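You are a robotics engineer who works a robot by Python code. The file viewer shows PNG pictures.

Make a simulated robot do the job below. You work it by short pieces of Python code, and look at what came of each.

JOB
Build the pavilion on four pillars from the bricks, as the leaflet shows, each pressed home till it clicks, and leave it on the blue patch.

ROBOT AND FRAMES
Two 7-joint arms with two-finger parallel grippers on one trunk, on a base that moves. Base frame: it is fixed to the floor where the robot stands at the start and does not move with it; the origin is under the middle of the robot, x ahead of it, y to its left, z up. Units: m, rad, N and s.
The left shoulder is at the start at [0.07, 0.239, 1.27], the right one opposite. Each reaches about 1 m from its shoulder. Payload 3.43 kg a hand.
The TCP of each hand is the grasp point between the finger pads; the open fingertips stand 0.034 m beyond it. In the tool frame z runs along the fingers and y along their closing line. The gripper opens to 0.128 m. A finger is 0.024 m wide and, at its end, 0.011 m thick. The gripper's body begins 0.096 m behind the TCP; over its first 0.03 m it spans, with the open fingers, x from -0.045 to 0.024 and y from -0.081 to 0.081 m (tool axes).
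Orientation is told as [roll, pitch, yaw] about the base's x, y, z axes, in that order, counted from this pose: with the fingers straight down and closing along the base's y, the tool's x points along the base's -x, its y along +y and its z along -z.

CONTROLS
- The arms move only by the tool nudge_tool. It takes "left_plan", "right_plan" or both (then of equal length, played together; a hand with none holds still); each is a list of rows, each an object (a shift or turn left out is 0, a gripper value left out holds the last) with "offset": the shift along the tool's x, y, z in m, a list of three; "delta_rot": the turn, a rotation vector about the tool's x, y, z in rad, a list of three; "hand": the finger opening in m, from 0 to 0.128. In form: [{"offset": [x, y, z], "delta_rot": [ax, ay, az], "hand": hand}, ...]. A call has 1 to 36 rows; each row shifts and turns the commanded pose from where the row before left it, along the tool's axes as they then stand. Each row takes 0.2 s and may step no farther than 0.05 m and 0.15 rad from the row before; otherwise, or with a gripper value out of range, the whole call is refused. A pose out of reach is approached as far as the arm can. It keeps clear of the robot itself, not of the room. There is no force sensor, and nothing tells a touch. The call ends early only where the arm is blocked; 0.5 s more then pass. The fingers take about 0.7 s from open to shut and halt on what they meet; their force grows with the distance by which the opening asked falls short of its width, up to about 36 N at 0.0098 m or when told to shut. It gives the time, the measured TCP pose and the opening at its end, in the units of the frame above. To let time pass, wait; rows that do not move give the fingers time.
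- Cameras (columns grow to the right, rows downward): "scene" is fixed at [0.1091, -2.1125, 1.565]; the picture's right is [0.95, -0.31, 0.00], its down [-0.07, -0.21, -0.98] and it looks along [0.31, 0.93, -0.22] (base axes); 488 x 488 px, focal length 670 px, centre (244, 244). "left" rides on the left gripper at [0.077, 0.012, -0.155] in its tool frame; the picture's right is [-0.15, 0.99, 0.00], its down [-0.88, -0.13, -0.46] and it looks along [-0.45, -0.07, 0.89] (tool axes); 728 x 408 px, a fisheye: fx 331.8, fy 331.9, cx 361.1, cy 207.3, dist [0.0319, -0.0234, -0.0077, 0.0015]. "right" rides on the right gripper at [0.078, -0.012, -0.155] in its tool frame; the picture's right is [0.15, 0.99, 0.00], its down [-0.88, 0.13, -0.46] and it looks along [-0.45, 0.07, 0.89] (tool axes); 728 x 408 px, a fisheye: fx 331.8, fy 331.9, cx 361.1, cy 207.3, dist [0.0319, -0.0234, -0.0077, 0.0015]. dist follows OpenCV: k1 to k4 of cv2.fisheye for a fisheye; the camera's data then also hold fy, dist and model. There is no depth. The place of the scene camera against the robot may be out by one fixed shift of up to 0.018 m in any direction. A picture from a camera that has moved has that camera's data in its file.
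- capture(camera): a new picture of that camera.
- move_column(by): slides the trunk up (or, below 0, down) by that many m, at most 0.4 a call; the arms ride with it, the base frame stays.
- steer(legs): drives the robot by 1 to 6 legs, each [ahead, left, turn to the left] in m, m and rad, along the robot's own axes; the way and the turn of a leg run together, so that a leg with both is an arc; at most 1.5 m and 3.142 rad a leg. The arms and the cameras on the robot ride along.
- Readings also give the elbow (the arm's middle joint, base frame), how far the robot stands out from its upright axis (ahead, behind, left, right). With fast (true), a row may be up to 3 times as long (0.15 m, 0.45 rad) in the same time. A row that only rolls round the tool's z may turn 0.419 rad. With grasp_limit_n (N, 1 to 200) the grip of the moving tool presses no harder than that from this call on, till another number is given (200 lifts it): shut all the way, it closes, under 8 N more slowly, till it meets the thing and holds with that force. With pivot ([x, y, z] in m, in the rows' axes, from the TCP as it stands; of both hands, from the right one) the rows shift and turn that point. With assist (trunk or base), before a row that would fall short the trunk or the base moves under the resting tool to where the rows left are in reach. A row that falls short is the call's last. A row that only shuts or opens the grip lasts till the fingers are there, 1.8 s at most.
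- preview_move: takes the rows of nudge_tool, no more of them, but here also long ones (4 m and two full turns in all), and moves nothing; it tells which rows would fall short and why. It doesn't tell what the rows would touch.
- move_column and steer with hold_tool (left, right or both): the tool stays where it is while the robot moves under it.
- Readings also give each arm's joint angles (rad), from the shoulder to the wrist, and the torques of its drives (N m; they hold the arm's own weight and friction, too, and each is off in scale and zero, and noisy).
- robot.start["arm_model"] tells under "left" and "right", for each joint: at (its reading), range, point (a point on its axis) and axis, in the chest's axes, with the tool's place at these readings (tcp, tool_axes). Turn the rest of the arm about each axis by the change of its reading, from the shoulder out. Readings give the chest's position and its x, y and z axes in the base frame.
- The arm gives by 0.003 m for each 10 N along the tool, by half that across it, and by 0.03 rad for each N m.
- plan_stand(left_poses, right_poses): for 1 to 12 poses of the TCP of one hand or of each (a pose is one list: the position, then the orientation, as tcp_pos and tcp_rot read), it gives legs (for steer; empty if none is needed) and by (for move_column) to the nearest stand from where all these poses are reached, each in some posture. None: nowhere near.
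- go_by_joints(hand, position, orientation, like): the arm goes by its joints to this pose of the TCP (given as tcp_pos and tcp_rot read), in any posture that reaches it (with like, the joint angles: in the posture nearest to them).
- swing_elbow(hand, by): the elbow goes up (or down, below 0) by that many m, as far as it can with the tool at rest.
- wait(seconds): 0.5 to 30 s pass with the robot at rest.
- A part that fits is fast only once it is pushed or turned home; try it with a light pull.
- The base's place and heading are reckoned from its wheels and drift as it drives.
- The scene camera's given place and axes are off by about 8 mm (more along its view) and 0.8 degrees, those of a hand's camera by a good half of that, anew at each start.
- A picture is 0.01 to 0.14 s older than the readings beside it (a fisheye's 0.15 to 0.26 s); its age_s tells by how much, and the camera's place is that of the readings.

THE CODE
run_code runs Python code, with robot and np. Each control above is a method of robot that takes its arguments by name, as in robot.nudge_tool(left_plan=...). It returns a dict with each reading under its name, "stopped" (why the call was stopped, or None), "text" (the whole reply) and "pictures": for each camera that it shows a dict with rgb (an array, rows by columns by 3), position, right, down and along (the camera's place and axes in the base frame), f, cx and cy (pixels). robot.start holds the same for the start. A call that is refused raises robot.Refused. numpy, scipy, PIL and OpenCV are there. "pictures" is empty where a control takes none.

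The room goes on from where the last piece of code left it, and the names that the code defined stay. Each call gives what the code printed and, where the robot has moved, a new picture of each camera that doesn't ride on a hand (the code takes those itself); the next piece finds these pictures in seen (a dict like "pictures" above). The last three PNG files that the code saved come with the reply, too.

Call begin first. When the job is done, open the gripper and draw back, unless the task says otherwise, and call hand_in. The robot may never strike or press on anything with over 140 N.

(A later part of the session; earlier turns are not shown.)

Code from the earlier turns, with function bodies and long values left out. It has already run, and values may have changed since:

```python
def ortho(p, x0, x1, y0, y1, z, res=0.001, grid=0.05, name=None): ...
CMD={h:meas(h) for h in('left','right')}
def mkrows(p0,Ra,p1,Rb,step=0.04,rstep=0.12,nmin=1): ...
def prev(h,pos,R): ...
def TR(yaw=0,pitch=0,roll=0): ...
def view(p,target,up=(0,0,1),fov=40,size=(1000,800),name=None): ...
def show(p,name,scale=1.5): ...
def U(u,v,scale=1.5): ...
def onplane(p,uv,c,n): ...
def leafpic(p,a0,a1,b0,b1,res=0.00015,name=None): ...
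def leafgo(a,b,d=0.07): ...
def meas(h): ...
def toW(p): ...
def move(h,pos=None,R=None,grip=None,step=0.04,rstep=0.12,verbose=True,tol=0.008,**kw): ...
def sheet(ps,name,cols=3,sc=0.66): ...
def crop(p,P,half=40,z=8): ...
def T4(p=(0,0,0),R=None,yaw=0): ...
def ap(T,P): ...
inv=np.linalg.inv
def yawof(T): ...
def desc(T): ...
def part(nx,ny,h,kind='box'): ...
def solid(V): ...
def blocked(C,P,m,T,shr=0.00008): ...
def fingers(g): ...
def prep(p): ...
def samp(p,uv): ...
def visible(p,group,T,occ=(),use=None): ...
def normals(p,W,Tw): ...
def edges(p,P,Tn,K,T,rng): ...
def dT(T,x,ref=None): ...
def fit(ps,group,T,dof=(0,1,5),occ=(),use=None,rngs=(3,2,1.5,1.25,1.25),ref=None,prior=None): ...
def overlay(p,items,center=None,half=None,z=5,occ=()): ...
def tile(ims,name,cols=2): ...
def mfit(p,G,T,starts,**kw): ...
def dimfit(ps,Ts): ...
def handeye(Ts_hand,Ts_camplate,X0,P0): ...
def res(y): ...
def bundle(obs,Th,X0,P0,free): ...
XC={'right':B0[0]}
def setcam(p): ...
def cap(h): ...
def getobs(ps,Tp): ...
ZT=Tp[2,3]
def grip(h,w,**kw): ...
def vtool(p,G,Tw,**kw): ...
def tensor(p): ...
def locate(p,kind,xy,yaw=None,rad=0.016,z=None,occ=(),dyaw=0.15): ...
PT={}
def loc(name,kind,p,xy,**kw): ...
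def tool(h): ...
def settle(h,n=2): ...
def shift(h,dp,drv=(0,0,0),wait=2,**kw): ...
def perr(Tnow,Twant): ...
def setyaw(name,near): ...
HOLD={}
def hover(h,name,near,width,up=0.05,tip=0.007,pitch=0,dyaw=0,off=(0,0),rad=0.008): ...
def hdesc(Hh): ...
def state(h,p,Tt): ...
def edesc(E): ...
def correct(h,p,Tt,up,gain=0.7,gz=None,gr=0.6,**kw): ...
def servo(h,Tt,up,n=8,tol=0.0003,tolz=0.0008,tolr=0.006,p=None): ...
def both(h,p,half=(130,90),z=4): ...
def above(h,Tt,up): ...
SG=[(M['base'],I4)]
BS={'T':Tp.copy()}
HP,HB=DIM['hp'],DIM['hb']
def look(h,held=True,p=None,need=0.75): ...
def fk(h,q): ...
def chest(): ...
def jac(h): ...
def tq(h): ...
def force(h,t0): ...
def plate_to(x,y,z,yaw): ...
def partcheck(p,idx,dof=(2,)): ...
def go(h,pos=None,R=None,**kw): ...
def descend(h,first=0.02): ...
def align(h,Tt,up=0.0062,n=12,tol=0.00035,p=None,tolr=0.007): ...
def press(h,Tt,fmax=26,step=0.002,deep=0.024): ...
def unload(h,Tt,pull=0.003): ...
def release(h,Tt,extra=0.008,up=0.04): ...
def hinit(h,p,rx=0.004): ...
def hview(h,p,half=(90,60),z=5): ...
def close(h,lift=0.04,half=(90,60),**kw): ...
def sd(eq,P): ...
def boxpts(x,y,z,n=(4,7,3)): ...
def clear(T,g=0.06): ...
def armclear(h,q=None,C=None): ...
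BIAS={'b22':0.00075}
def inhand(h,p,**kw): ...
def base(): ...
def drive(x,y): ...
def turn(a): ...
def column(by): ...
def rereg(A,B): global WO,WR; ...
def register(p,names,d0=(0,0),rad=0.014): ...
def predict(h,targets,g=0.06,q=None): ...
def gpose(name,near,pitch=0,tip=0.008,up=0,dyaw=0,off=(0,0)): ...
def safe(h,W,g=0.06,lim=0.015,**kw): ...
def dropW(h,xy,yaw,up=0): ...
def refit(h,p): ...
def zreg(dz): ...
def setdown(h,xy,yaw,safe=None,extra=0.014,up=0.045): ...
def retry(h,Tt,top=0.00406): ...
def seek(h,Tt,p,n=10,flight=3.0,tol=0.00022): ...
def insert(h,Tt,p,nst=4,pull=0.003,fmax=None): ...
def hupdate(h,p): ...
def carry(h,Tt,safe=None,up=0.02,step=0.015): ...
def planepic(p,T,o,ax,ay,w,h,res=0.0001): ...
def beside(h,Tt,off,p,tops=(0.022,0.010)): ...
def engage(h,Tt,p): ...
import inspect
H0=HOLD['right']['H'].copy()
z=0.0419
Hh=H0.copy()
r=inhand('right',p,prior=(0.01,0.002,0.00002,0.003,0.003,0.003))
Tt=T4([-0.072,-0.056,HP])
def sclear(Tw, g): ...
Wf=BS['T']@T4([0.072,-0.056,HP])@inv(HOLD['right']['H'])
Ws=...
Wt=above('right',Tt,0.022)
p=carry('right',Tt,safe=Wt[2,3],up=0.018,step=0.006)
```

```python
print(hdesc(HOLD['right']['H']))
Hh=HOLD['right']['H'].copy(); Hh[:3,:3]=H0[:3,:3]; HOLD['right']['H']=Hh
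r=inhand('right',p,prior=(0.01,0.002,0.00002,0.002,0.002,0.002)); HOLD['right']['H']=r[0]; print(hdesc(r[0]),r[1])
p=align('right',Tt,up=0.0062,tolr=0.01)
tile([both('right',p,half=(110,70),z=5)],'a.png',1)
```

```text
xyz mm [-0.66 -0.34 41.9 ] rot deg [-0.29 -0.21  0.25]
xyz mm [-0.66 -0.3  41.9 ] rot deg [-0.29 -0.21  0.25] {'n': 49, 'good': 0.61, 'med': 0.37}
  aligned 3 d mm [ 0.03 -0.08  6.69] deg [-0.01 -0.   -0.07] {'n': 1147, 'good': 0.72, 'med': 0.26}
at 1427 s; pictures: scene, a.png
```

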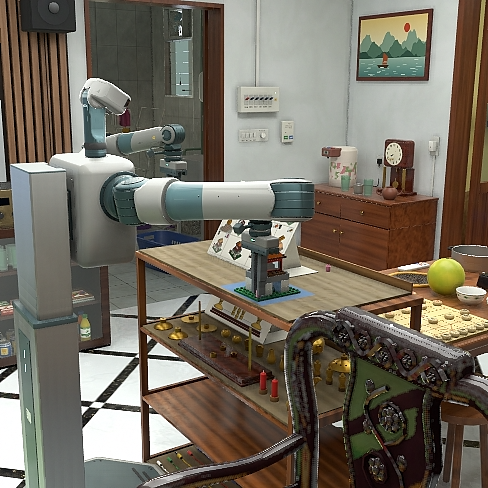

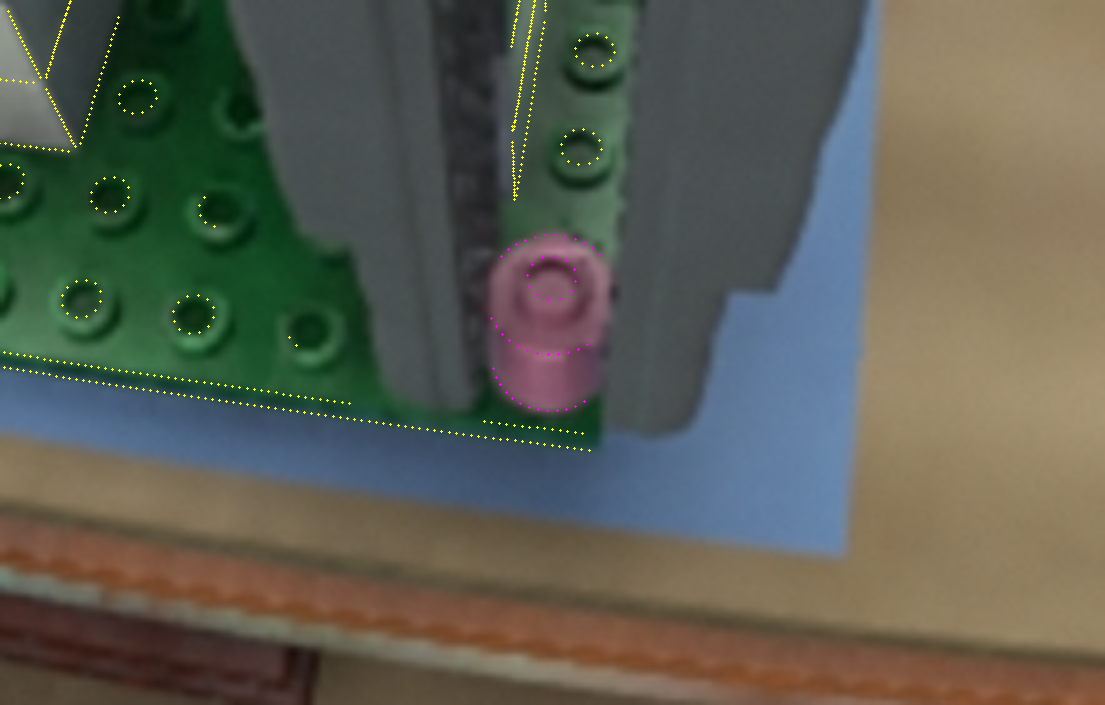

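```python
p=engage('right',Tt,p)
tile([both('right',p,half=(110,70),z=5)],'a.png',1)
```

```text
cmd 4.7 d mm [0.02 0.14 4.67] deg [-0.09  0.1   0.02] F [-0.2  0.3  0.3] 0.75
  cmd 3.2 d mm [ 0.24 -0.49  3.58] deg [-0.09  0.15  0.01] F [-0.  -0.6  0.7] 0.77
  cmd 1.7 d mm [ 0.16 -0.13  3.02] deg [-0.18  0.05 -0.07] F [ 0.3 -0.1  3.2] 0.76
  cmd 0.2 d mm [ 0.16 -0.16  1.89] deg [-0.21  0.1  -0.04] F [ 1.2 -0.   3.4] 0.74
Traceback (most recent call last):
  File "code138", line 2, in <module>
    tile([both('right',p,half=(110,70),z=5)],'a.png',1)
          ~~~~^^^^^^^^^^^^^^^^^^^^^^^^^^^^^
TypeError: tuple indices must be integers or slices, not str
at 1430 s; pictures: scene
```

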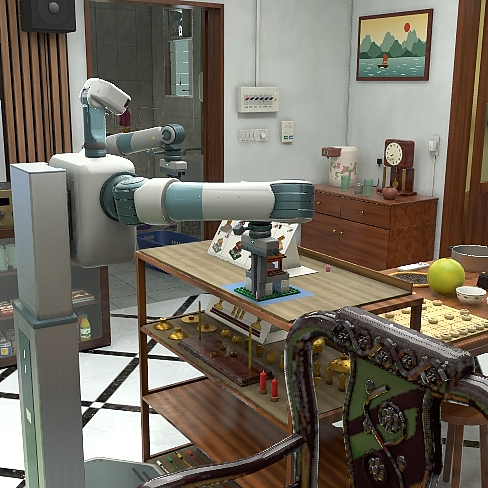

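```python
print([type(x) for x in p])
r=press('right',Tt,fmax=13,step=0.002)
print(type(r))
p=look('right')
tile([both('right',p,half=(110,70),z=5)],'a.png',1)
```

```text
[<class 'dict'>, <class 'numpy.bool'>]
  cmd -1.8 d mm [-0.1  -0.12  0.23] deg [-0.14  0.29 -0.03] F [ 1.3 -0.3  4.1] 0.75 slip [ 0.2  0.1 -0. ] 0.65
  cmd -3.8 d mm [-0.05 -0.08  0.01] deg [-0.23  0.19 -0.05] F [ 0.6 -0.6  8. ] 0.76 slip [ 0.2  0.1 -0. ] 0.79
  cmd -5.8 d mm [-0.03 -0.13 -0.09] deg [-0.25  0.08 -0.06] F [ 0.1 -0.9 13.2] 0.75 slip [ 0.1  0.  -0. ] 0.67
<class 'tuple'>
at 1432 s; pictures: scene, a.png
```

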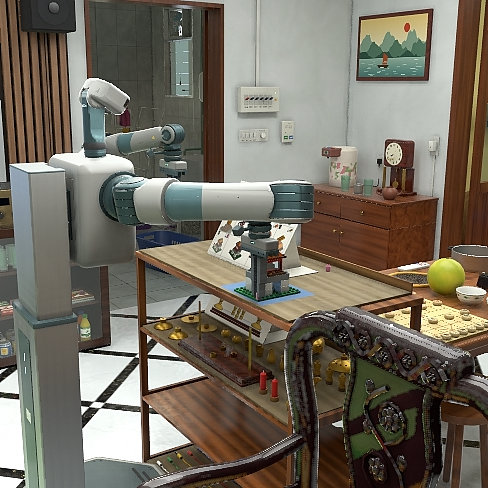

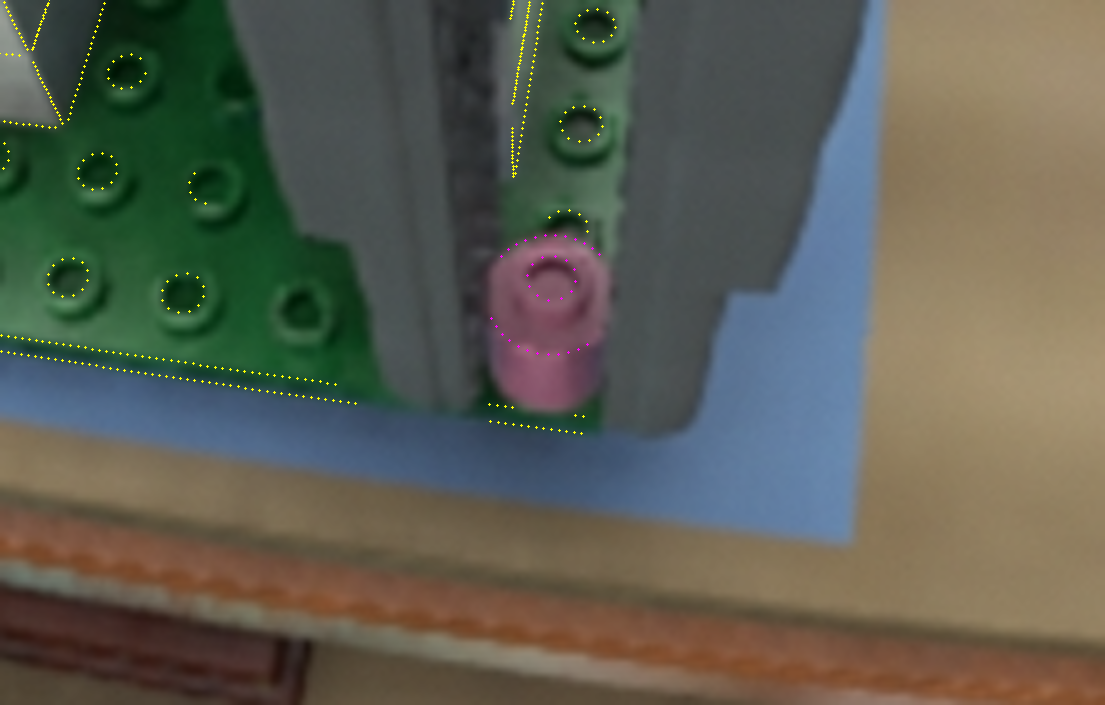

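```python
r=unload('right',Tt,pull=0.0015)
p=look('right'); print(edesc(state('right',Tt,p)) if False else '')
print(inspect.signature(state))
```

```text
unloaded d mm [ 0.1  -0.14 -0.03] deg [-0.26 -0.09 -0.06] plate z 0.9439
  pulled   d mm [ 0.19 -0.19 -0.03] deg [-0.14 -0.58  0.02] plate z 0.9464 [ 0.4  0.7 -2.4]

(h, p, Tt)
at 1435 s; pictures: scene
```

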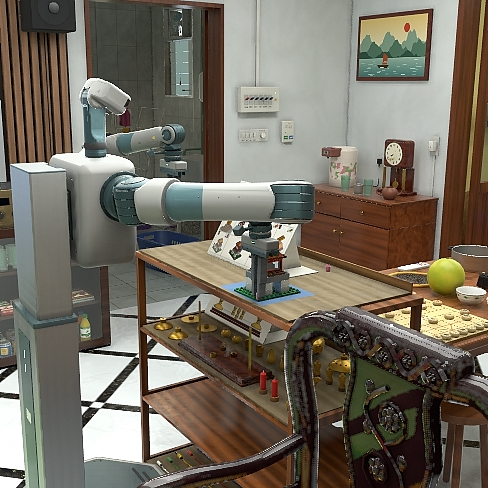

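```python
print(CMD['right'][0][2]-HOLD['right']['z0'], edesc(state('right',p,Tt)), force('right',HOLD['right']['t0']))
r=press('right',Tt,fmax=8,step=0.002)
shift('right',[0,0,HOLD['right']['z0']-0.0005-CMD['right'][0][2]],step=0.003)
p=look('right'); print(edesc(state('right',p,Tt)), force('right',HOLD['right']['t0']), np.round(p['TS'][:3,3],4))
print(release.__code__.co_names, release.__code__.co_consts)
```

```text
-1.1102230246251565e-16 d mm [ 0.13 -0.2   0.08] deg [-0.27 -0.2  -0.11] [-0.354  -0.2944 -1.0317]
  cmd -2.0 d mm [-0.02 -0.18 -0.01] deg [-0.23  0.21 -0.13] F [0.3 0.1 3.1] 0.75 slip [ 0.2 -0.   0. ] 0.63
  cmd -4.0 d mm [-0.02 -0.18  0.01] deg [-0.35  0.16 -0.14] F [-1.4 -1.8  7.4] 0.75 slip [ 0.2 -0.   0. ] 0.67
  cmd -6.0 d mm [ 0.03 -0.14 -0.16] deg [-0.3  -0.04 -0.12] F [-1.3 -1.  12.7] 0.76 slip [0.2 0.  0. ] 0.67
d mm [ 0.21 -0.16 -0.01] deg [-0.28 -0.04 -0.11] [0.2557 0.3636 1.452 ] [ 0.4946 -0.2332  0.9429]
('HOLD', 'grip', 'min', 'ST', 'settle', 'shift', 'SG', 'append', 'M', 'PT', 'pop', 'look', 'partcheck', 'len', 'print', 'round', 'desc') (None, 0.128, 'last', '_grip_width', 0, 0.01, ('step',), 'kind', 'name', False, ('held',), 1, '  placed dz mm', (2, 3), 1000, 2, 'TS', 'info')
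at 1438 s; pictures: scene
```

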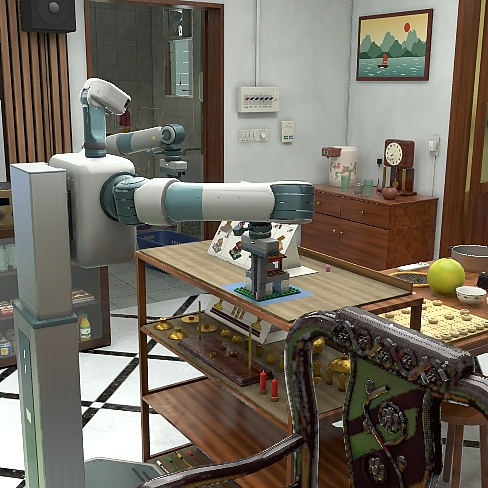

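```python
p=release('right',Tt,extra=0.010,up=0.035)
show(p,'l.png')
print(PT.keys())
```

```text
placed dz mm -0.23 {'n': 72, 'good': 0.86, 'med': 0.14} xyz mm [ 495.17 -232.97  946.54] rpy deg [-0.08  0.51  1.42] {'n': 1768, 'good': 0.75, 'med': 0.24}
dict_keys(['k1'])
at 1440 s; pictures: scene, l.png
```

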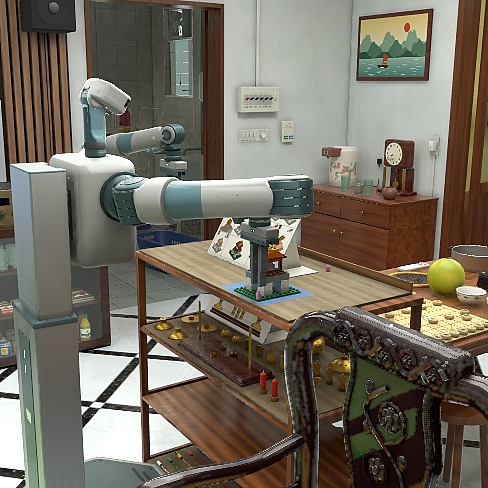

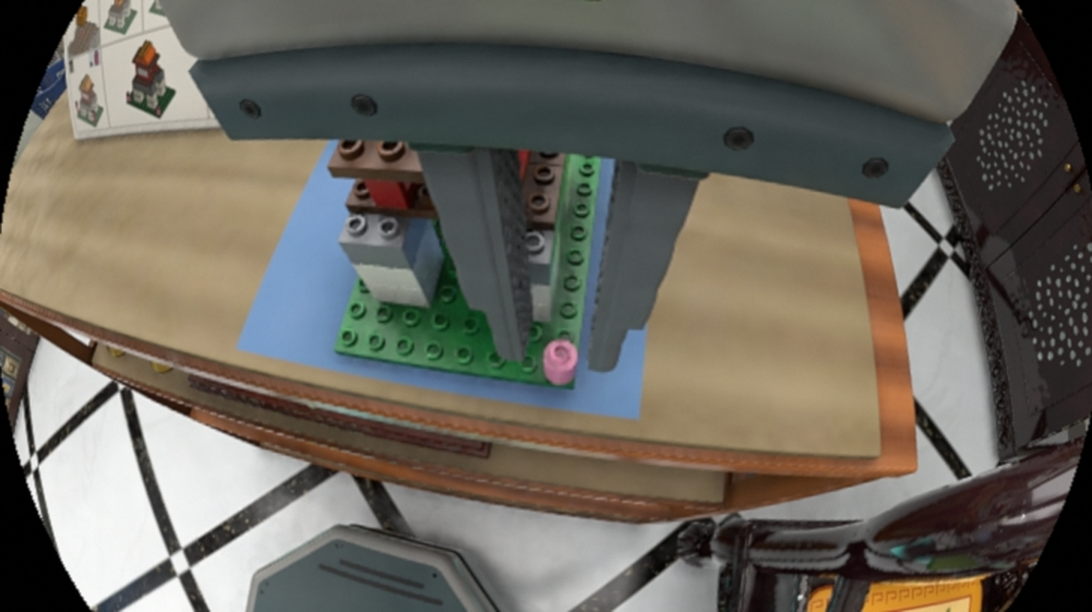

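```python
c=CMD['right'][0]
safe('right',[T4([c[0]-0.01,c[1]-0.015,1.08],TR(0.0)),T4([c[0]-0.01,c[1]-0.03,1.17],TR(0.0)),T4([0.55,-0.40,1.17],TR(0.0))],g=0.025)
res=[]
for yaw in (-1.2,-1.4,-1.57,-1.8,-2.1,-2.4):
    for pitch in (0.3,0.4,0.5,0.6):
        G1=gpose('k1',yaw,pitch=pitch,tip=0.004,up=0.05); G0=gpose('k1',yaw,pitch=pitch,tip=0.004)
        Ws=[T4([0.62,-0.38,1.15],TR(yaw/2,pitch/2)),T4([0.78,-0.33,1.10],G1[:3,:3]),G1,G0]
        try:
            r=predict('right',Ws,0.036)[0]; print(yaw,pitch,r)
        except Exception as e: print(yaw,pitch,'err',e)
```

```text
at [ 0.55 -0.4   1.17] pred {'fing': 0.163, 'body': 0.167, 'cam': 0.231, 'wrist': 0.204, 'rim': 0.308, 'fore': 0.219, 'upper': 0.386, 'jlim': 0.14, 'miss': -0.0} now {'fore': 0.222, 'upper': 0.408, 'elbow': array([ 0.277, -0.603,  1.348])}
-1.2 0.3 {'fing': 0.007, 'body': 0.03, 'cam': 0.014, 'wrist': 0.038, 'rim': 0.016, 'fore': 0.04, 'upper': 0.157, 'jlim': 0.14, 'miss': -0.012}
-1.2 0.4 {'fing': 0.007, 'body': 0.039, 'cam': 0.022, 'wrist': 0.057, 'rim': 0.015, 'fore': 0.021, 'upper': 0.156, 'jlim': -0.33, 'miss': -0.04}
-1.2 0.5 {'fing': 0.008, 'body': 0.051, 'cam': 0.029, 'wrist': 0.075, 'rim': 0.015, 'fore': 0.043, 'upper': 0.152, 'jlim': -0.38, 'miss': -0.092}
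-1.2 0.6 {'fing': 0.008, 'body': 0.063, 'cam': 0.036, 'wrist': 0.084, 'rim': 0.014, 'fore': 0.036, 'upper': 0.157, 'jlim': -0.75, 'miss': -0.185}
-1.4 0.3 {'fing': 0.007, 'body': 0.027, 'cam': 0.02, 'wrist': 0.032, 'rim': 0.018, 'fore': 0.045, 'upper': 0.164, 'jlim': 0.29, 'miss': -0.0}
-1.4 0.4 {'fing': 0.008, 'body': 0.035, 'cam': 0.025, 'wrist': 0.051, 'rim': 0.018, 'fore': 0.07, 'upper': 0.159, 'jlim': 0.29, 'miss': -0.0}
-1.4 0.5 {'fing': 0.008, 'body': 0.048, 'cam': 0.029, 'wrist': 0.067, 'rim': 0.018, 'fore': 0.073, 'upper': 0.153, 'jlim': 0.14, 'miss': -0.002}
-1.4 0.6 {'fing': 0.008, 'body': 0.059, 'cam': 0.032, 'wrist': 0.081, 'rim': 0.017, 'fore': 0.092, 'upper': 0.155, 'jlim': 0.06, 'miss': -0.013}
-1.57 0.3 {'fing': 0.003, 'body': 0.018, 'cam': 0.027, 'wrist': 0.025, 'rim': 0.021, 'fore': 0.046, 'upper': 0.173, 'jlim': 0.29, 'miss': -0.0}
-1.57 0.4 {'fing': 0.004, 'body': 0.031, 'cam': 0.027, 'wrist': 0.045, 'rim': 0.021, 'fore': 0.071, 'upper': 0.172, 'jlim': 0.29, 'miss': -0.0}
-1.57 0.5 {'fing': 0.008, 'body': 0.044, 'cam': 0.028, 'wrist': 0.064, 'rim': 0.021, 'fore': 0.096, 'upper': 0.171, 'jlim': 0.28, 'miss': -0.0}
-1.57 0.6 {'fing': 0.01, 'body': 0.056, 'cam': 0.029, 'wrist': 0.083, 'rim': 0.021, 'fore': 0.119, 'upper': 0.168, 'jlim': 0.27, 'miss': -0.0}
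-1.8 0.3 {'fing': 0.005, 'body': -0.001, 'cam': 0.022, 'wrist': 0.016, 'rim': 0.021, 'fore': 0.044, 'upper': 0.183, 'jlim': 0.29, 'miss': -0.0}
-1.8 0.4 {'fing': 0.005, 'body': 0.011, 'cam': 0.024, 'wrist': 0.035, 'rim': 0.022, 'fore': 0.068, 'upper': 0.187, 'jlim': 0.29, 'miss': -0.0}
-1.8 0.5 {'fing': 0.004, 'body': 0.024, 'cam': 0.025, 'wrist': 0.053, 'rim': 0.023, 'fore': 0.092, 'upper': 0.189, 'jlim': 0.29, 'miss': -0.0}
-1.8 0.6 {'fing': 0.003, 'body': 0.036, 'cam': 0.026, 'wrist': 0.071, 'rim': 0.024, 'fore': 0.115, 'upper': 0.205, 'jlim': 0.28, 'miss': -0.0}
-2.1 0.3 {'fing': 0.006, 'body': -0.025, 'cam': 0.019, 'wrist': 0.014, 'rim': 0.024, 'fore': 0.035, 'upper': 0.195, 'jlim': 0.29, 'miss': -0.0}
-2.1 0.4 {'fing': 0.005, 'body': -0.014, 'cam': 0.02, 'wrist': 0.019, 'rim': 0.026, 'fore': 0.057, 'upper': 0.202, 'jlim': 0.29, 'miss': -0.0}
-2.1 0.5 {'fing': 0.004, 'body': -0.003, 'cam': 0.02, 'wrist': 0.036, 'rim': 0.028, 'fore': 0.078, 'upper': 0.218, 'jlim': 0.29, 'miss': -0.0}
-2.1 0.6 {'fing': 0.003, 'body': 0.008, 'cam': 0.019, 'wrist': 0.052, 'rim': 0.029, 'fore': 0.098, 'upper': 0.23, 'jlim': 0.29, 'miss': -0.0}
-2.4 0.3 {'fing': -0.002, 'body': -0.03, 'cam': 0.015, 'wrist': 0.011, 'rim': 0.03, 'fore': 0.02, 'upper': 0.203, 'jlim': 0.29, 'miss': -0.0}
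-2.4 0.4 {'fing': -0.003, 'body': -0.027, 'cam': 0.01, 'wrist': 0.004, 'rim': 0.032, 'fore': 0.037, 'upper': 0.213, 'jlim': 0.29, 'miss': -0.0}
-2.4 0.5 {'fing': -0.004, 'body': -0.03, 'cam': 0.012, 'wrist': 0.016, 'rim': 0.032, 'fore': 0.053, 'upper': 0.225, 'jlim': 0.29, 'miss': -0.0}
-2.4 0.6 {'fing': -0.003, 'body': -0.021, 'cam': 0.014, 'wrist': 0.028, 'rim': 0.033, 'fore': 0.069, 'upper': 0.243, 'jlim': 0.29, 'miss': -0.0}
at 1445 s; pictures: scene
```

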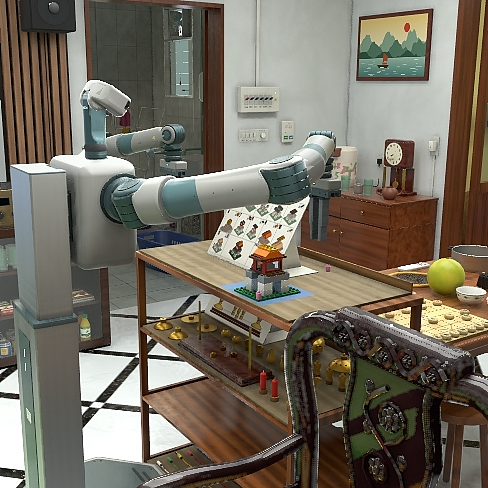

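```python
yaw,pitch=-1.57,0.5
G1=gpose('k1',yaw,pitch=pitch,tip=0.004,up=0.05); print(np.round(G1,3))
Ws=[T4([0.62,-0.38,1.15],TR(yaw/2,pitch/2)),T4([0.79,-0.32,1.08],G1[:3,:3]),T4([0.805,-0.24,1.04],G1[:3,:3])]
safe('right',Ws,g=0.03,grip=0.03)
p=cap('right'); show(p,'l.png')
o=ortho(p,0.70,0.90,-0.26,-0.06,ZT,res=0.00025,grid=0.02,name='a.png')
print(locate(p,'round',(0.8088,-0.147),yaw=0.0,rad=0.012))
```

```text
[[-0.001  1.    -0.     0.809]
 [ 0.878  0.001  0.479 -0.163]
 [ 0.479  0.    -0.878  1.033]
 [ 0.     0.     0.     1.   ]]
  at [ 0.805 -0.24   1.04 ] pred {'fing': 0.072, 'body': 0.12, 'cam': 0.076, 'wrist': 0.141, 'rim': 0.039, 'fore': 0.172, 'upper': 0.196, 'jlim': 0.28, 'miss': -0.0} now {'fore': 0.173, 'upper': 0.199, 'elbow': array([ 0.467, -0.397,  1.267])}
(array([[ 0.995 , -0.0998,  0.    ,  0.8084],
       [ 0.0998,  0.995 ,  0.    , -0.1468],
       [ 0.    ,  0.    ,  1.    ,  0.9439],
       [ 0.    ,  0.    ,  0.    ,  1.    ]]), {'n': 72, 'good': 0.94, 'med': 0.15})
at 1452 s; pictures: scene, l.png, a.png
```

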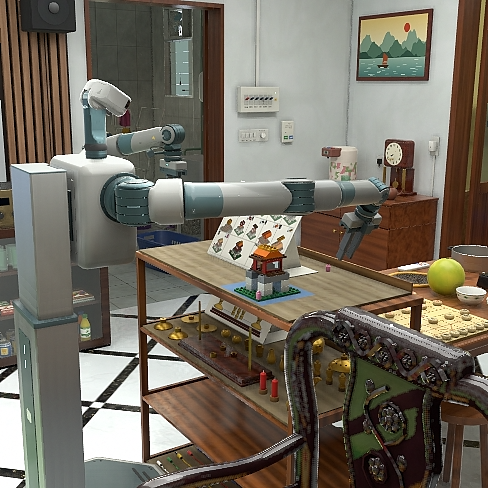

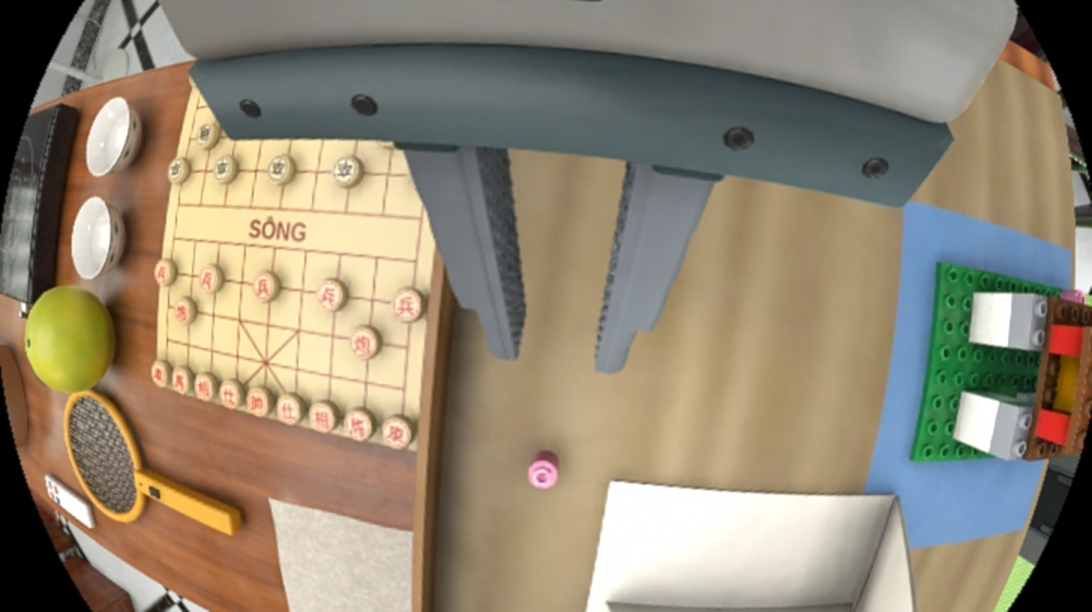

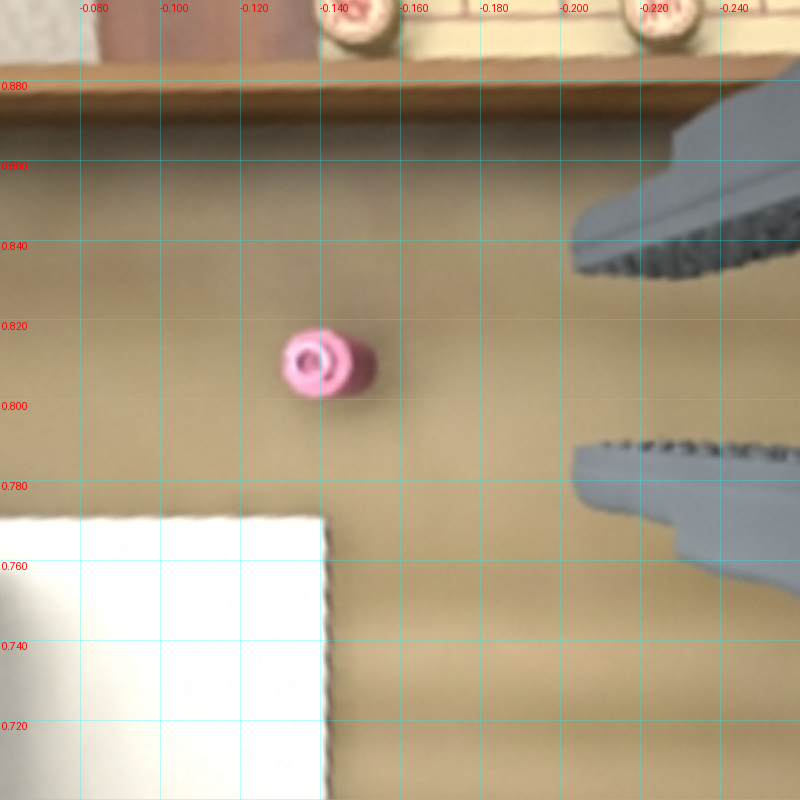

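```python
print(predict('right',[gpose('k1',yaw,pitch=pitch,tip=0.003,up=0.04),gpose('k1',yaw,pitch=pitch,tip=0.003)],0.03)[0])
p,im0=hover('right','k1',yaw,0.03,up=0.04,tip=0.003,pitch=pitch)
show(p,'l.png'); print(np.round(CMD['right'][1],3), armclear('right'))
```

```text
{'fing': 0.008, 'body': 0.044, 'cam': 0.028, 'wrist': 0.064, 'rim': 0.024, 'fore': 0.096, 'upper': 0.169, 'jlim': 0.61, 'miss': -0.0}
k1 xyz mm [ 807.57 -147.58  943.85] rpy deg [  0.     0.   -89.95] {'n': 68, 'good': 0.78, 'med': 0.18}
[[-0.001  1.    -0.   ]
 [ 0.878  0.001  0.479]
 [ 0.479  0.    -0.878]] {'fore': 0.098, 'upper': 0.185, 'elbow': array([ 0.48 , -0.363,  1.262])}
at 1455 s; pictures: scene, l.png
```

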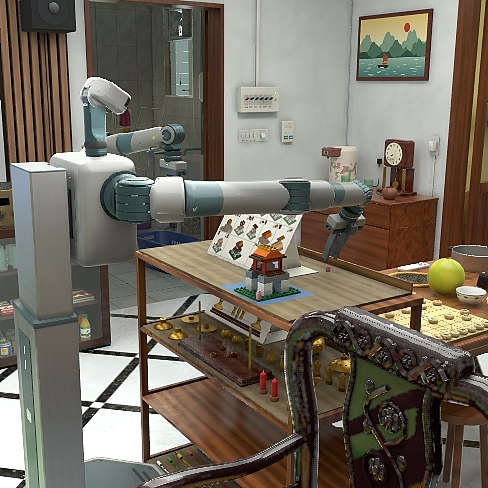

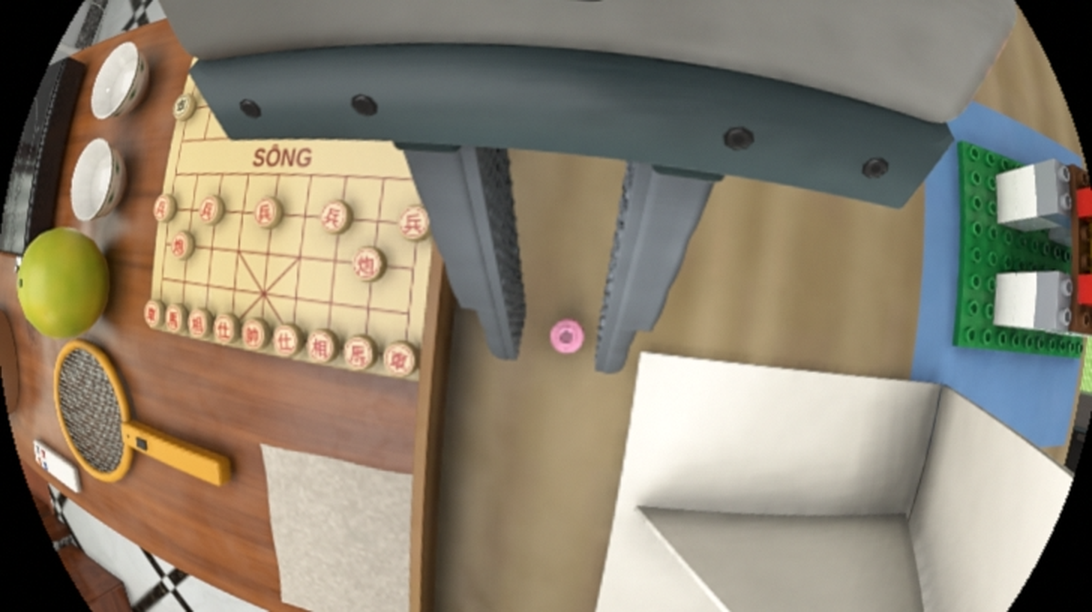

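```python
p=descend('right')
show(p,'l.png')
```

```text
down err mm [ 0.2 -0.8 -0.1] [0.1 0.  0.3] {'n': 69, 'good': 0.75, 'med': 0.29}
at 1459 s; pictures: scene, l.png
```

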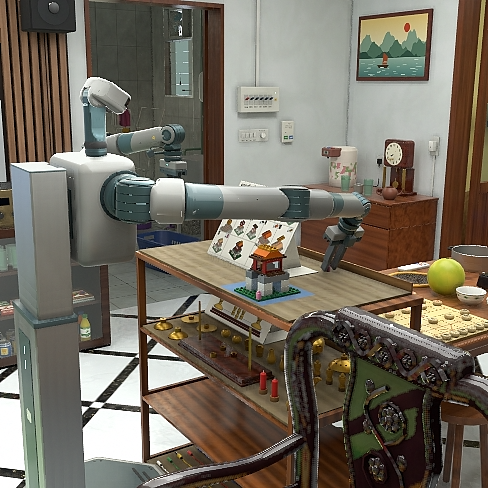

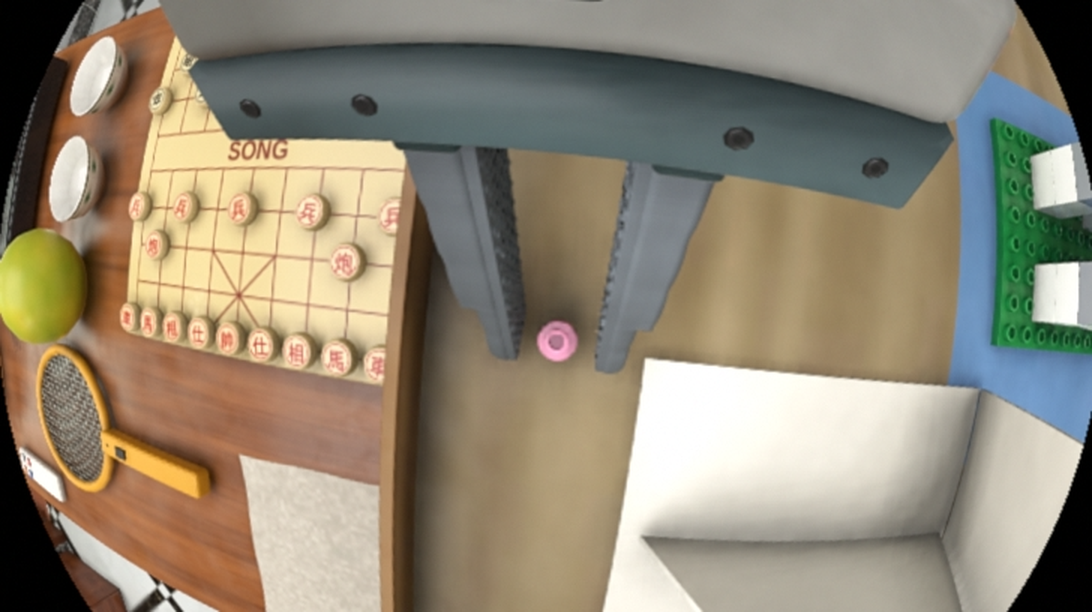

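```python
p,im=close('right',lift=0.03,half=(40,35))
tile([im],'a.png',1)
Tpart=T4(CMD['right'][0],CMD['right'][1])@HOLD['right']['H']
print(np.round(Tpart,4), yawof(Tpart))
```

```text
shut 0.0143 xyz mm [-4.58 -0.11 41.81] rot deg [ -0.35 -28.88   0.42] {'n': 45, 'good': 0.89, 'med': 0.23} z over mat -0.5
  lifted 0.0143 xyz mm [-4.53 -0.13 42.04] rot deg [ -0.35 -28.82   0.42] {'n': 45, 'good': 0.73, 'med': 0.27}
[[ 0.0044  1.      0.0026  0.8074]
 [-1.      0.0044 -0.0012 -0.1454]
 [-0.0012 -0.0026  1.      0.9741]
 [ 0.      0.      0.      1.    ]] -1.5663804209285
at 1461 s; pictures: scene, a.png
```

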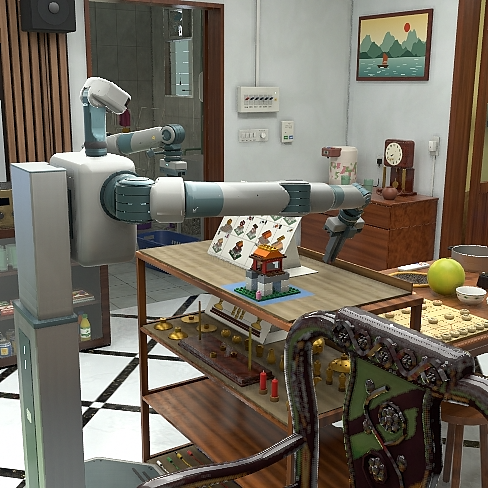

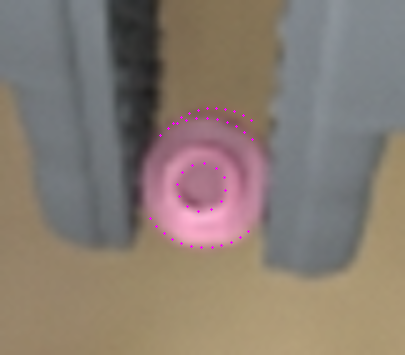

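```python
Rr=CMD['right'][1].copy(); c=CMD['right'][0].copy()
Ws=[T4([c[0],-0.27,1.03],Rr),T4([0.68,-0.345,1.02],Rr)]
print(predict('right',Ws+[T4([0.68,-0.345,0.982],Rr)],0.016)[0], sclear(T4([0.68,-0.345,0.982],Rr),0.04))
safe('right',Ws,g=0.016,step=0.02,lim=0.008)
p=cap('right'); r=inhand('right',p,prior=(0.01,0.002,0.002,0.01,0.03,0.02)); print(hdesc(r[0]),r[1])
show(p,'l.png')
```

```text
{'fing': 0.02, 'body': 0.056, 'cam': 0.03, 'wrist': 0.076, 'rim': 0.035, 'fore': 0.108, 'upper': 0.184, 'jlim': 0.53, 'miss': -0.0} {'tip': np.float64(111.7), 'fing': np.float64(106.7), 'body': np.float64(117.1), 'cam': np.float64(137.3)}
  at [ 0.68  -0.345  1.02 ] pred {'fing': 0.02, 'body': 0.056, 'cam': 0.03, 'wrist': 0.076, 'rim': 0.035, 'fore': 0.108, 'upper': 0.184, 'jlim': 0.53, 'miss': -0.0} now {'fore': 0.278, 'upper': 0.332, 'elbow': array([ 0.352, -0.559,  1.266])}
xyz mm [-4.5  -0.06 41.93] rot deg [ -0.35 -28.6    0.42] {'n': 45, 'good': 0.8, 'med': 0.32}
at 1467 s; pictures: scene, l.png
```

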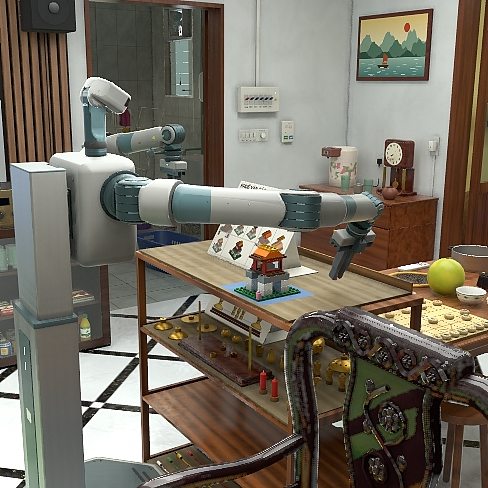

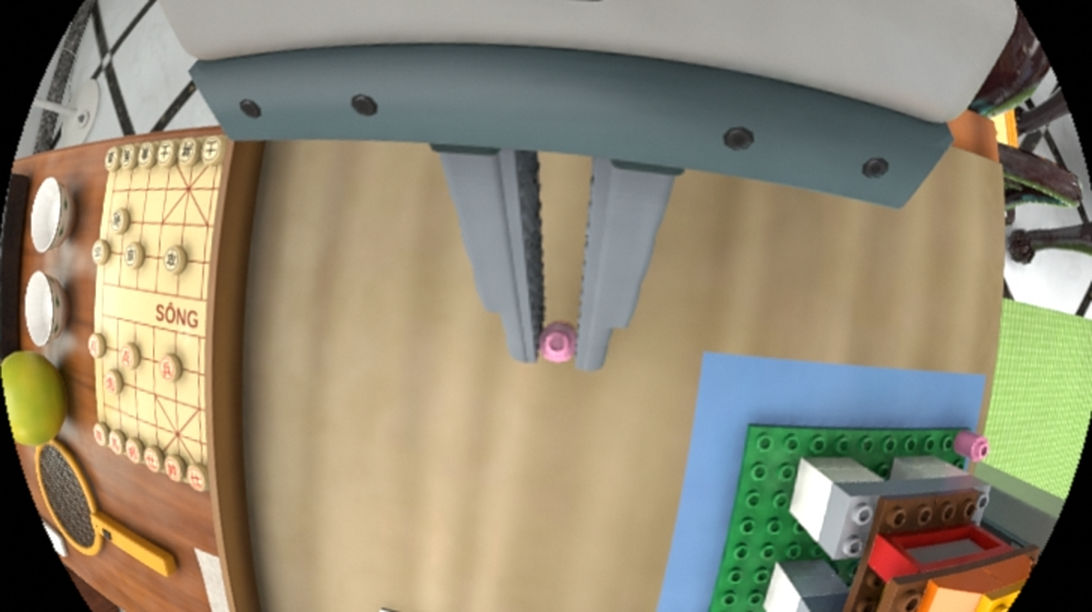

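```python
p=setdown('right',(0.68,-0.33),-1.566,safe=1.01,extra=0.02,up=0.045)
show(p,'l.png'); print(PT)
```

```text
set xyz mm [ 680.4  -331.67  943.31] rpy deg [ -0.14  -0.26 -89.83] [-0.7 -0.3  3.7]
  lies xyz mm [ 680.51 -331.9   943.85] rpy deg [  0.     0.   -89.83] {'n': 70, 'good': 0.79, 'med': 0.24}
{'k1': ('round', array([[ 0.0029,  1.    ,  0.    ,  0.6805],
       [-1.    ,  0.0029,  0.    , -0.3319],
       [ 0.    ,  0.    ,  1.    ,  0.9439],
       [ 0.    ,  0.    ,  0.    ,  1.    ]]))}
at 1474 s; pictures: scene, l.png
```

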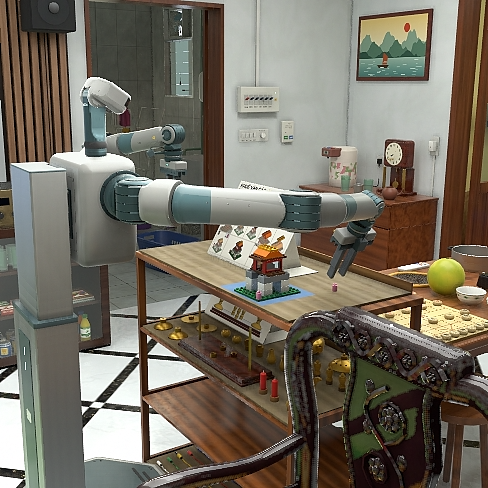

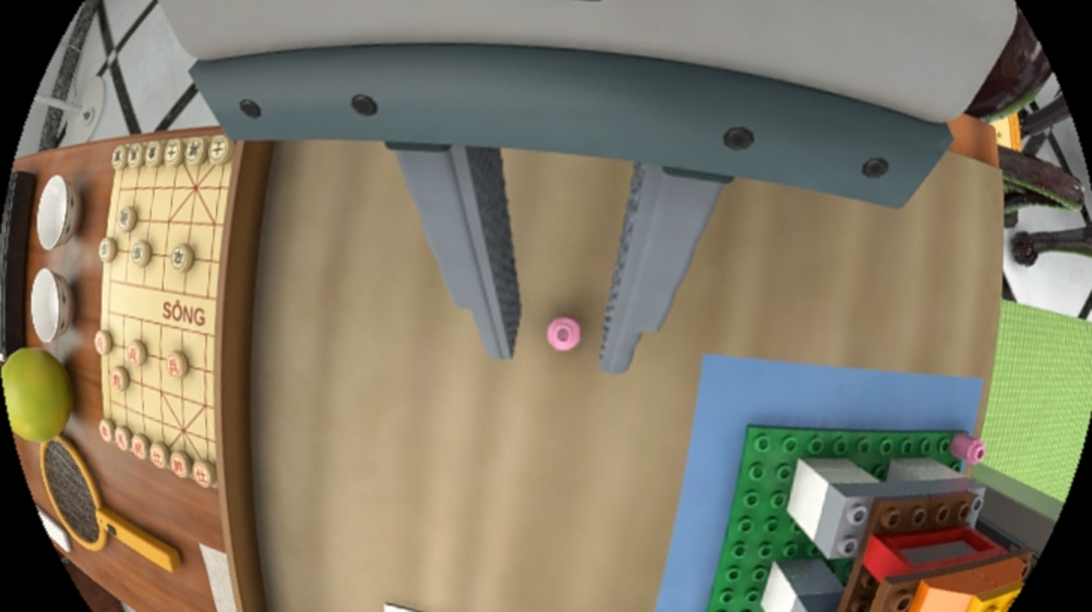

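```python
PT['k1']=('round',T4(PT['k1'][1][:3,3]))
Ws=[T4([0.68,-0.345,1.07],CMD['right'][1]),T4([0.68,-0.335,1.07],TR(-0.8,0.1)),T4([0.68,-0.332,1.06],TR(0.0))]
print([sclear(w,0.036) for w in Ws])
safe('right',Ws,g=0.036,grip=0.036)
p,im0=hover('right','k1',0.0,0.036,tip=0.007)
p=descend('right')
show(p,'l.png')
```

```text
[{'tip': np.float64(118.5), 'fing': np.float64(117.4), 'body': np.float64(149.8), 'cam': np.float64(193.4)}, {'tip': np.float64(125.3), 'fing': np.float64(132.0), 'body': np.float64(163.0), 'cam': np.float64(142.6)}, {'tip': np.float64(126.8), 'fing': np.float64(125.5), 'body': np.float64(142.4), 'cam': np.float64(118.6)}]
  at [ 0.68  -0.332  1.06 ] pred {'fing': 0.152, 'body': 0.106, 'cam': 0.111, 'wrist': 0.145, 'rim': 0.148, 'fore': 0.151, 'upper': 0.298, 'jlim': 0.45, 'miss': -0.0} now {'fore': 0.15, 'upper': 0.305, 'elbow': array([ 0.392, -0.517,  1.307])}
k1 xyz mm [ 679.68 -331.74  943.85] rpy deg [0. 0. 0.] {'n': 72, 'good': 0.83, 'med': 0.21}
  down err mm [ 0.7 -0.3 -0.9] [-0.2  0.2  0.1] {'n': 72, 'good': 0.85, 'med': 0.19}
at 1488 s; pictures: scene, l.png
```

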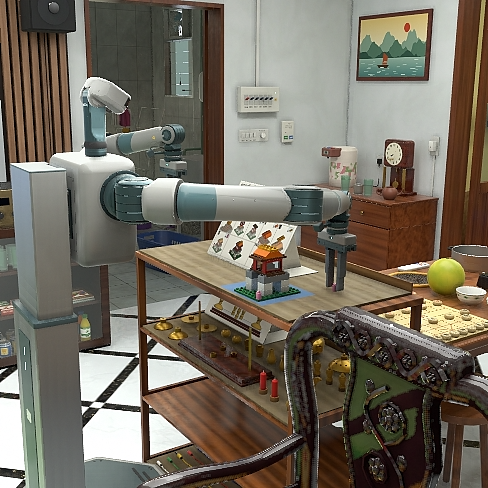

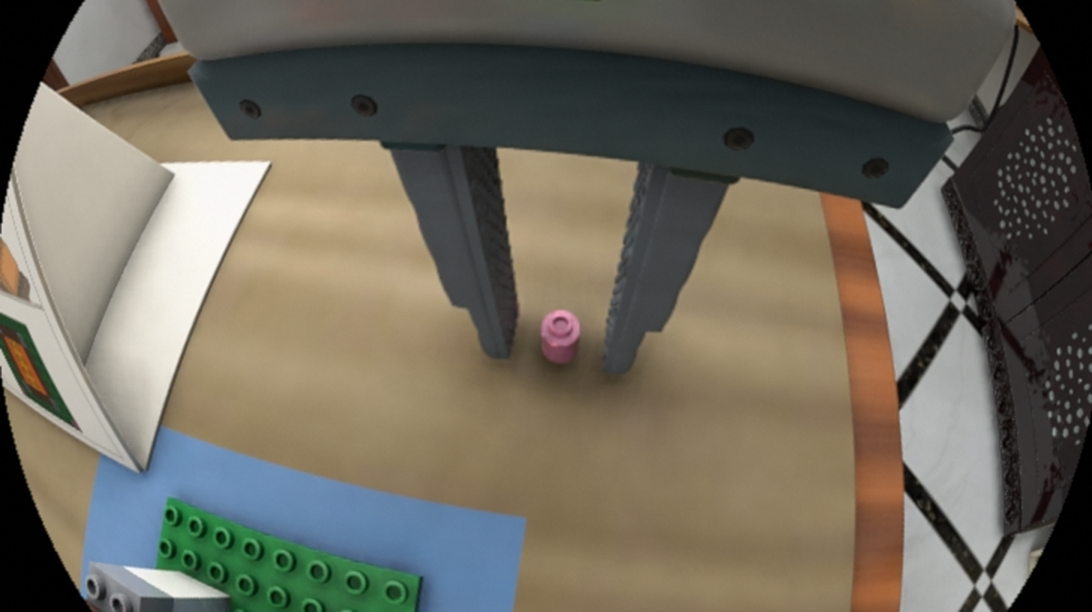

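```python
ps=p
zt=inv(ps['Ttool'])@np.r_[PT['k1'][1][:3,3],1]; print('part in tool before closing',np.round(zt[:3]*1000,2))
p,im=close('right',lift=0.03,half=(40,35))
H0=HOLD['right']['H'].copy()
tile([im],'a.png',1)
```

```text
part in tool before closing [-0.56 -0.47 41.86]
  shut 0.0145 xyz mm [-0.23 -0.29 40.9 ] rot deg [-0.28 -0.17  0.25] {'n': 49, 'good': 0.67, 'med': 0.24} z over mat 1.0
  lifted 0.0145 xyz mm [-0.41 -0.19 41.26] rot deg [-0.31 -0.21  0.25] {'n': 46, 'good': 0.72, 'med': 0.22}
at 1490 s; pictures: scene, a.png
```

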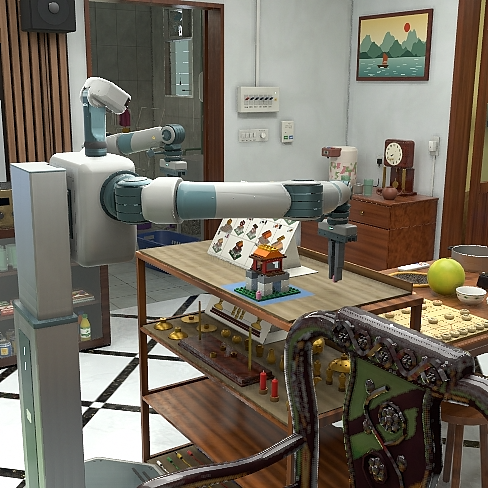

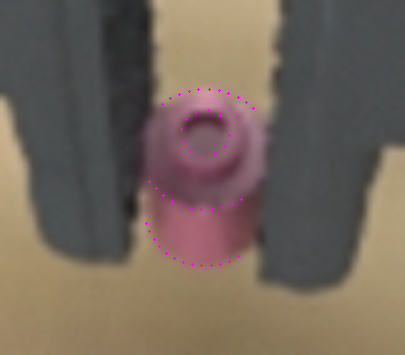

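```python
z=0.0418
Hh=H0.copy(); Hh[0,3]-= (z-H0[2,3])*0.42; Hh[2,3]=z; HOLD['right']['H']=Hh
r=inhand('right',p,prior=(0.01,0.002,0.00002,0.003,0.003,0.003)); HOLD['right']['H']=r[0]; print(hdesc(r[0]),r[1])
Tt=T4([0.072,-0.056,HP])
Wt=above('right',Tt,0.0); print(np.round(Wt,4), sclear(Wt,0.028))
Ws=[T4([0.68,-0.332,1.04],Wt[:3,:3]),T4([Wt[0,3]+0.012,Wt[1,3]-0.012,1.035],Wt[:3,:3])]
print(predict('right',Ws+[Wt],0.028)[0],[sclear(w,0.016) for w in Ws])
safe('right',Ws,g=0.016,step=0.015)
p=look('right'); print(np.round(p['TS'][:3,3],4), p['info'])
show(p,'l.png')
```

```text
xyz mm [-0.67 -0.14 41.8 ] rot deg [-0.31 -0.21  0.25] {'n': 46, 'good': 0.72, 'med': 0.21}
[[-0.9998 -0.0203 -0.0038  0.568 ]
 [-0.0204  0.9998  0.0053 -0.2873]
 [ 0.0037  0.0054 -1.      0.9921]
 [ 0.      0.      0.      1.    ]] {'tip': np.float64(11.6), 'fing': np.float64(9.7), 'body': np.float64(13.4), 'cam': np.float64(33.3)}
{'fing': 0.112, 'body': 0.063, 'cam': 0.127, 'wrist': 0.106, 'rim': 0.177, 'fore': 0.11, 'upper': 0.296, 'jlim': 0.49, 'miss': -0.0} [{'tip': np.float64(127.8), 'fing': np.float64(125.4), 'body': np.float64(129.7), 'cam': np.float64(102.2)}, {'tip': np.float64(23.4), 'fing': np.float64(22.6), 'body': np.float64(54.1), 'cam': np.float64(76.3)}]
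  at [ 0.58  -0.299  1.035] pred {'fing': 0.13, 'body': 0.075, 'cam': 0.134, 'wrist': 0.118, 'rim': 0.177, 'fore': 0.12, 'upper': 0.296, 'jlim': 0.49, 'miss': -0.0} now {'fore': 0.126, 'upper': 0.33, 'elbow': array([ 0.355, -0.558,  1.289])}
[ 0.4942 -0.2329  0.9439] {'n': 2224, 'good': 0.73, 'med': 0.27}
at 1494 s; pictures: scene, l.png
```

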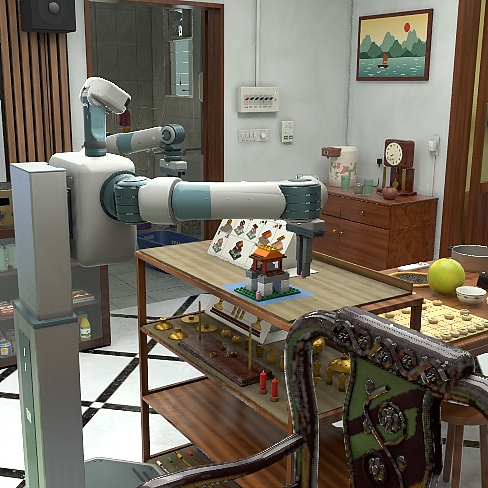

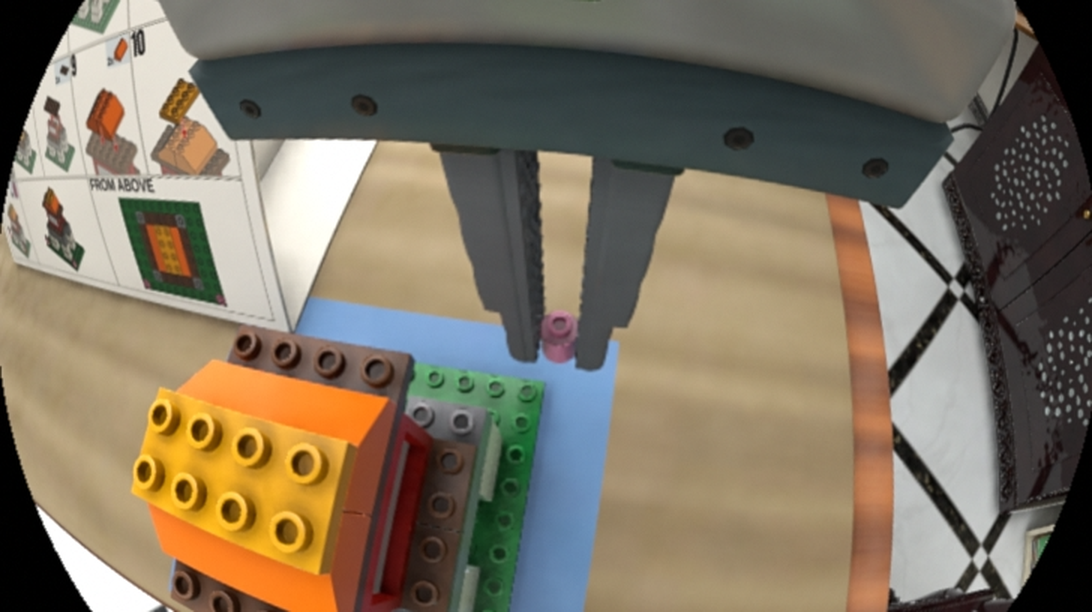

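```python
Wt=above('right',Tt,0.022)
go('right',Wt[:3,3]+[0.006,-0.006,0],Wt[:3,:3],step=0.01)
p=look('right')
p=carry('right',Tt,safe=Wt[2,3],up=0.018,step=0.006)
p=align('right',Tt,up=0.0066,tolr=0.01)
tile([both('right',p,half=(100,75),z=5)],'a.png',1)
show(p,'l.png')
# plate-only refit as a cross-check
r=partcheck(p,0,dof=(0,1)); print(np.round(r[0][:3,3]*1000,2),r[1])
```

```text
carried xyz mm [-0.64 -0.24 42.13] rot deg [-0.3   0.31  0.25] {'n': 48, 'good': 0.77, 'med': 0.22} moved px 0.21 d mm [-0.02 -2.73 17.72] deg [ 0.08 -0.1   0.14] {'n': 2237, 'good': 0.74, 'med': 0.25}
  aligned 3 d mm [-0.1   0.06  5.97] deg [ 0.06 -0.08  0.15] {'n': 2118, 'good': 0.71, 'med': 0.26}
[ 0.01 -0.07 -0.  ] {'n': 319, 'good': 0.9, 'med': 0.24}
at 1500 s; pictures: scene, a.png, l.png
```

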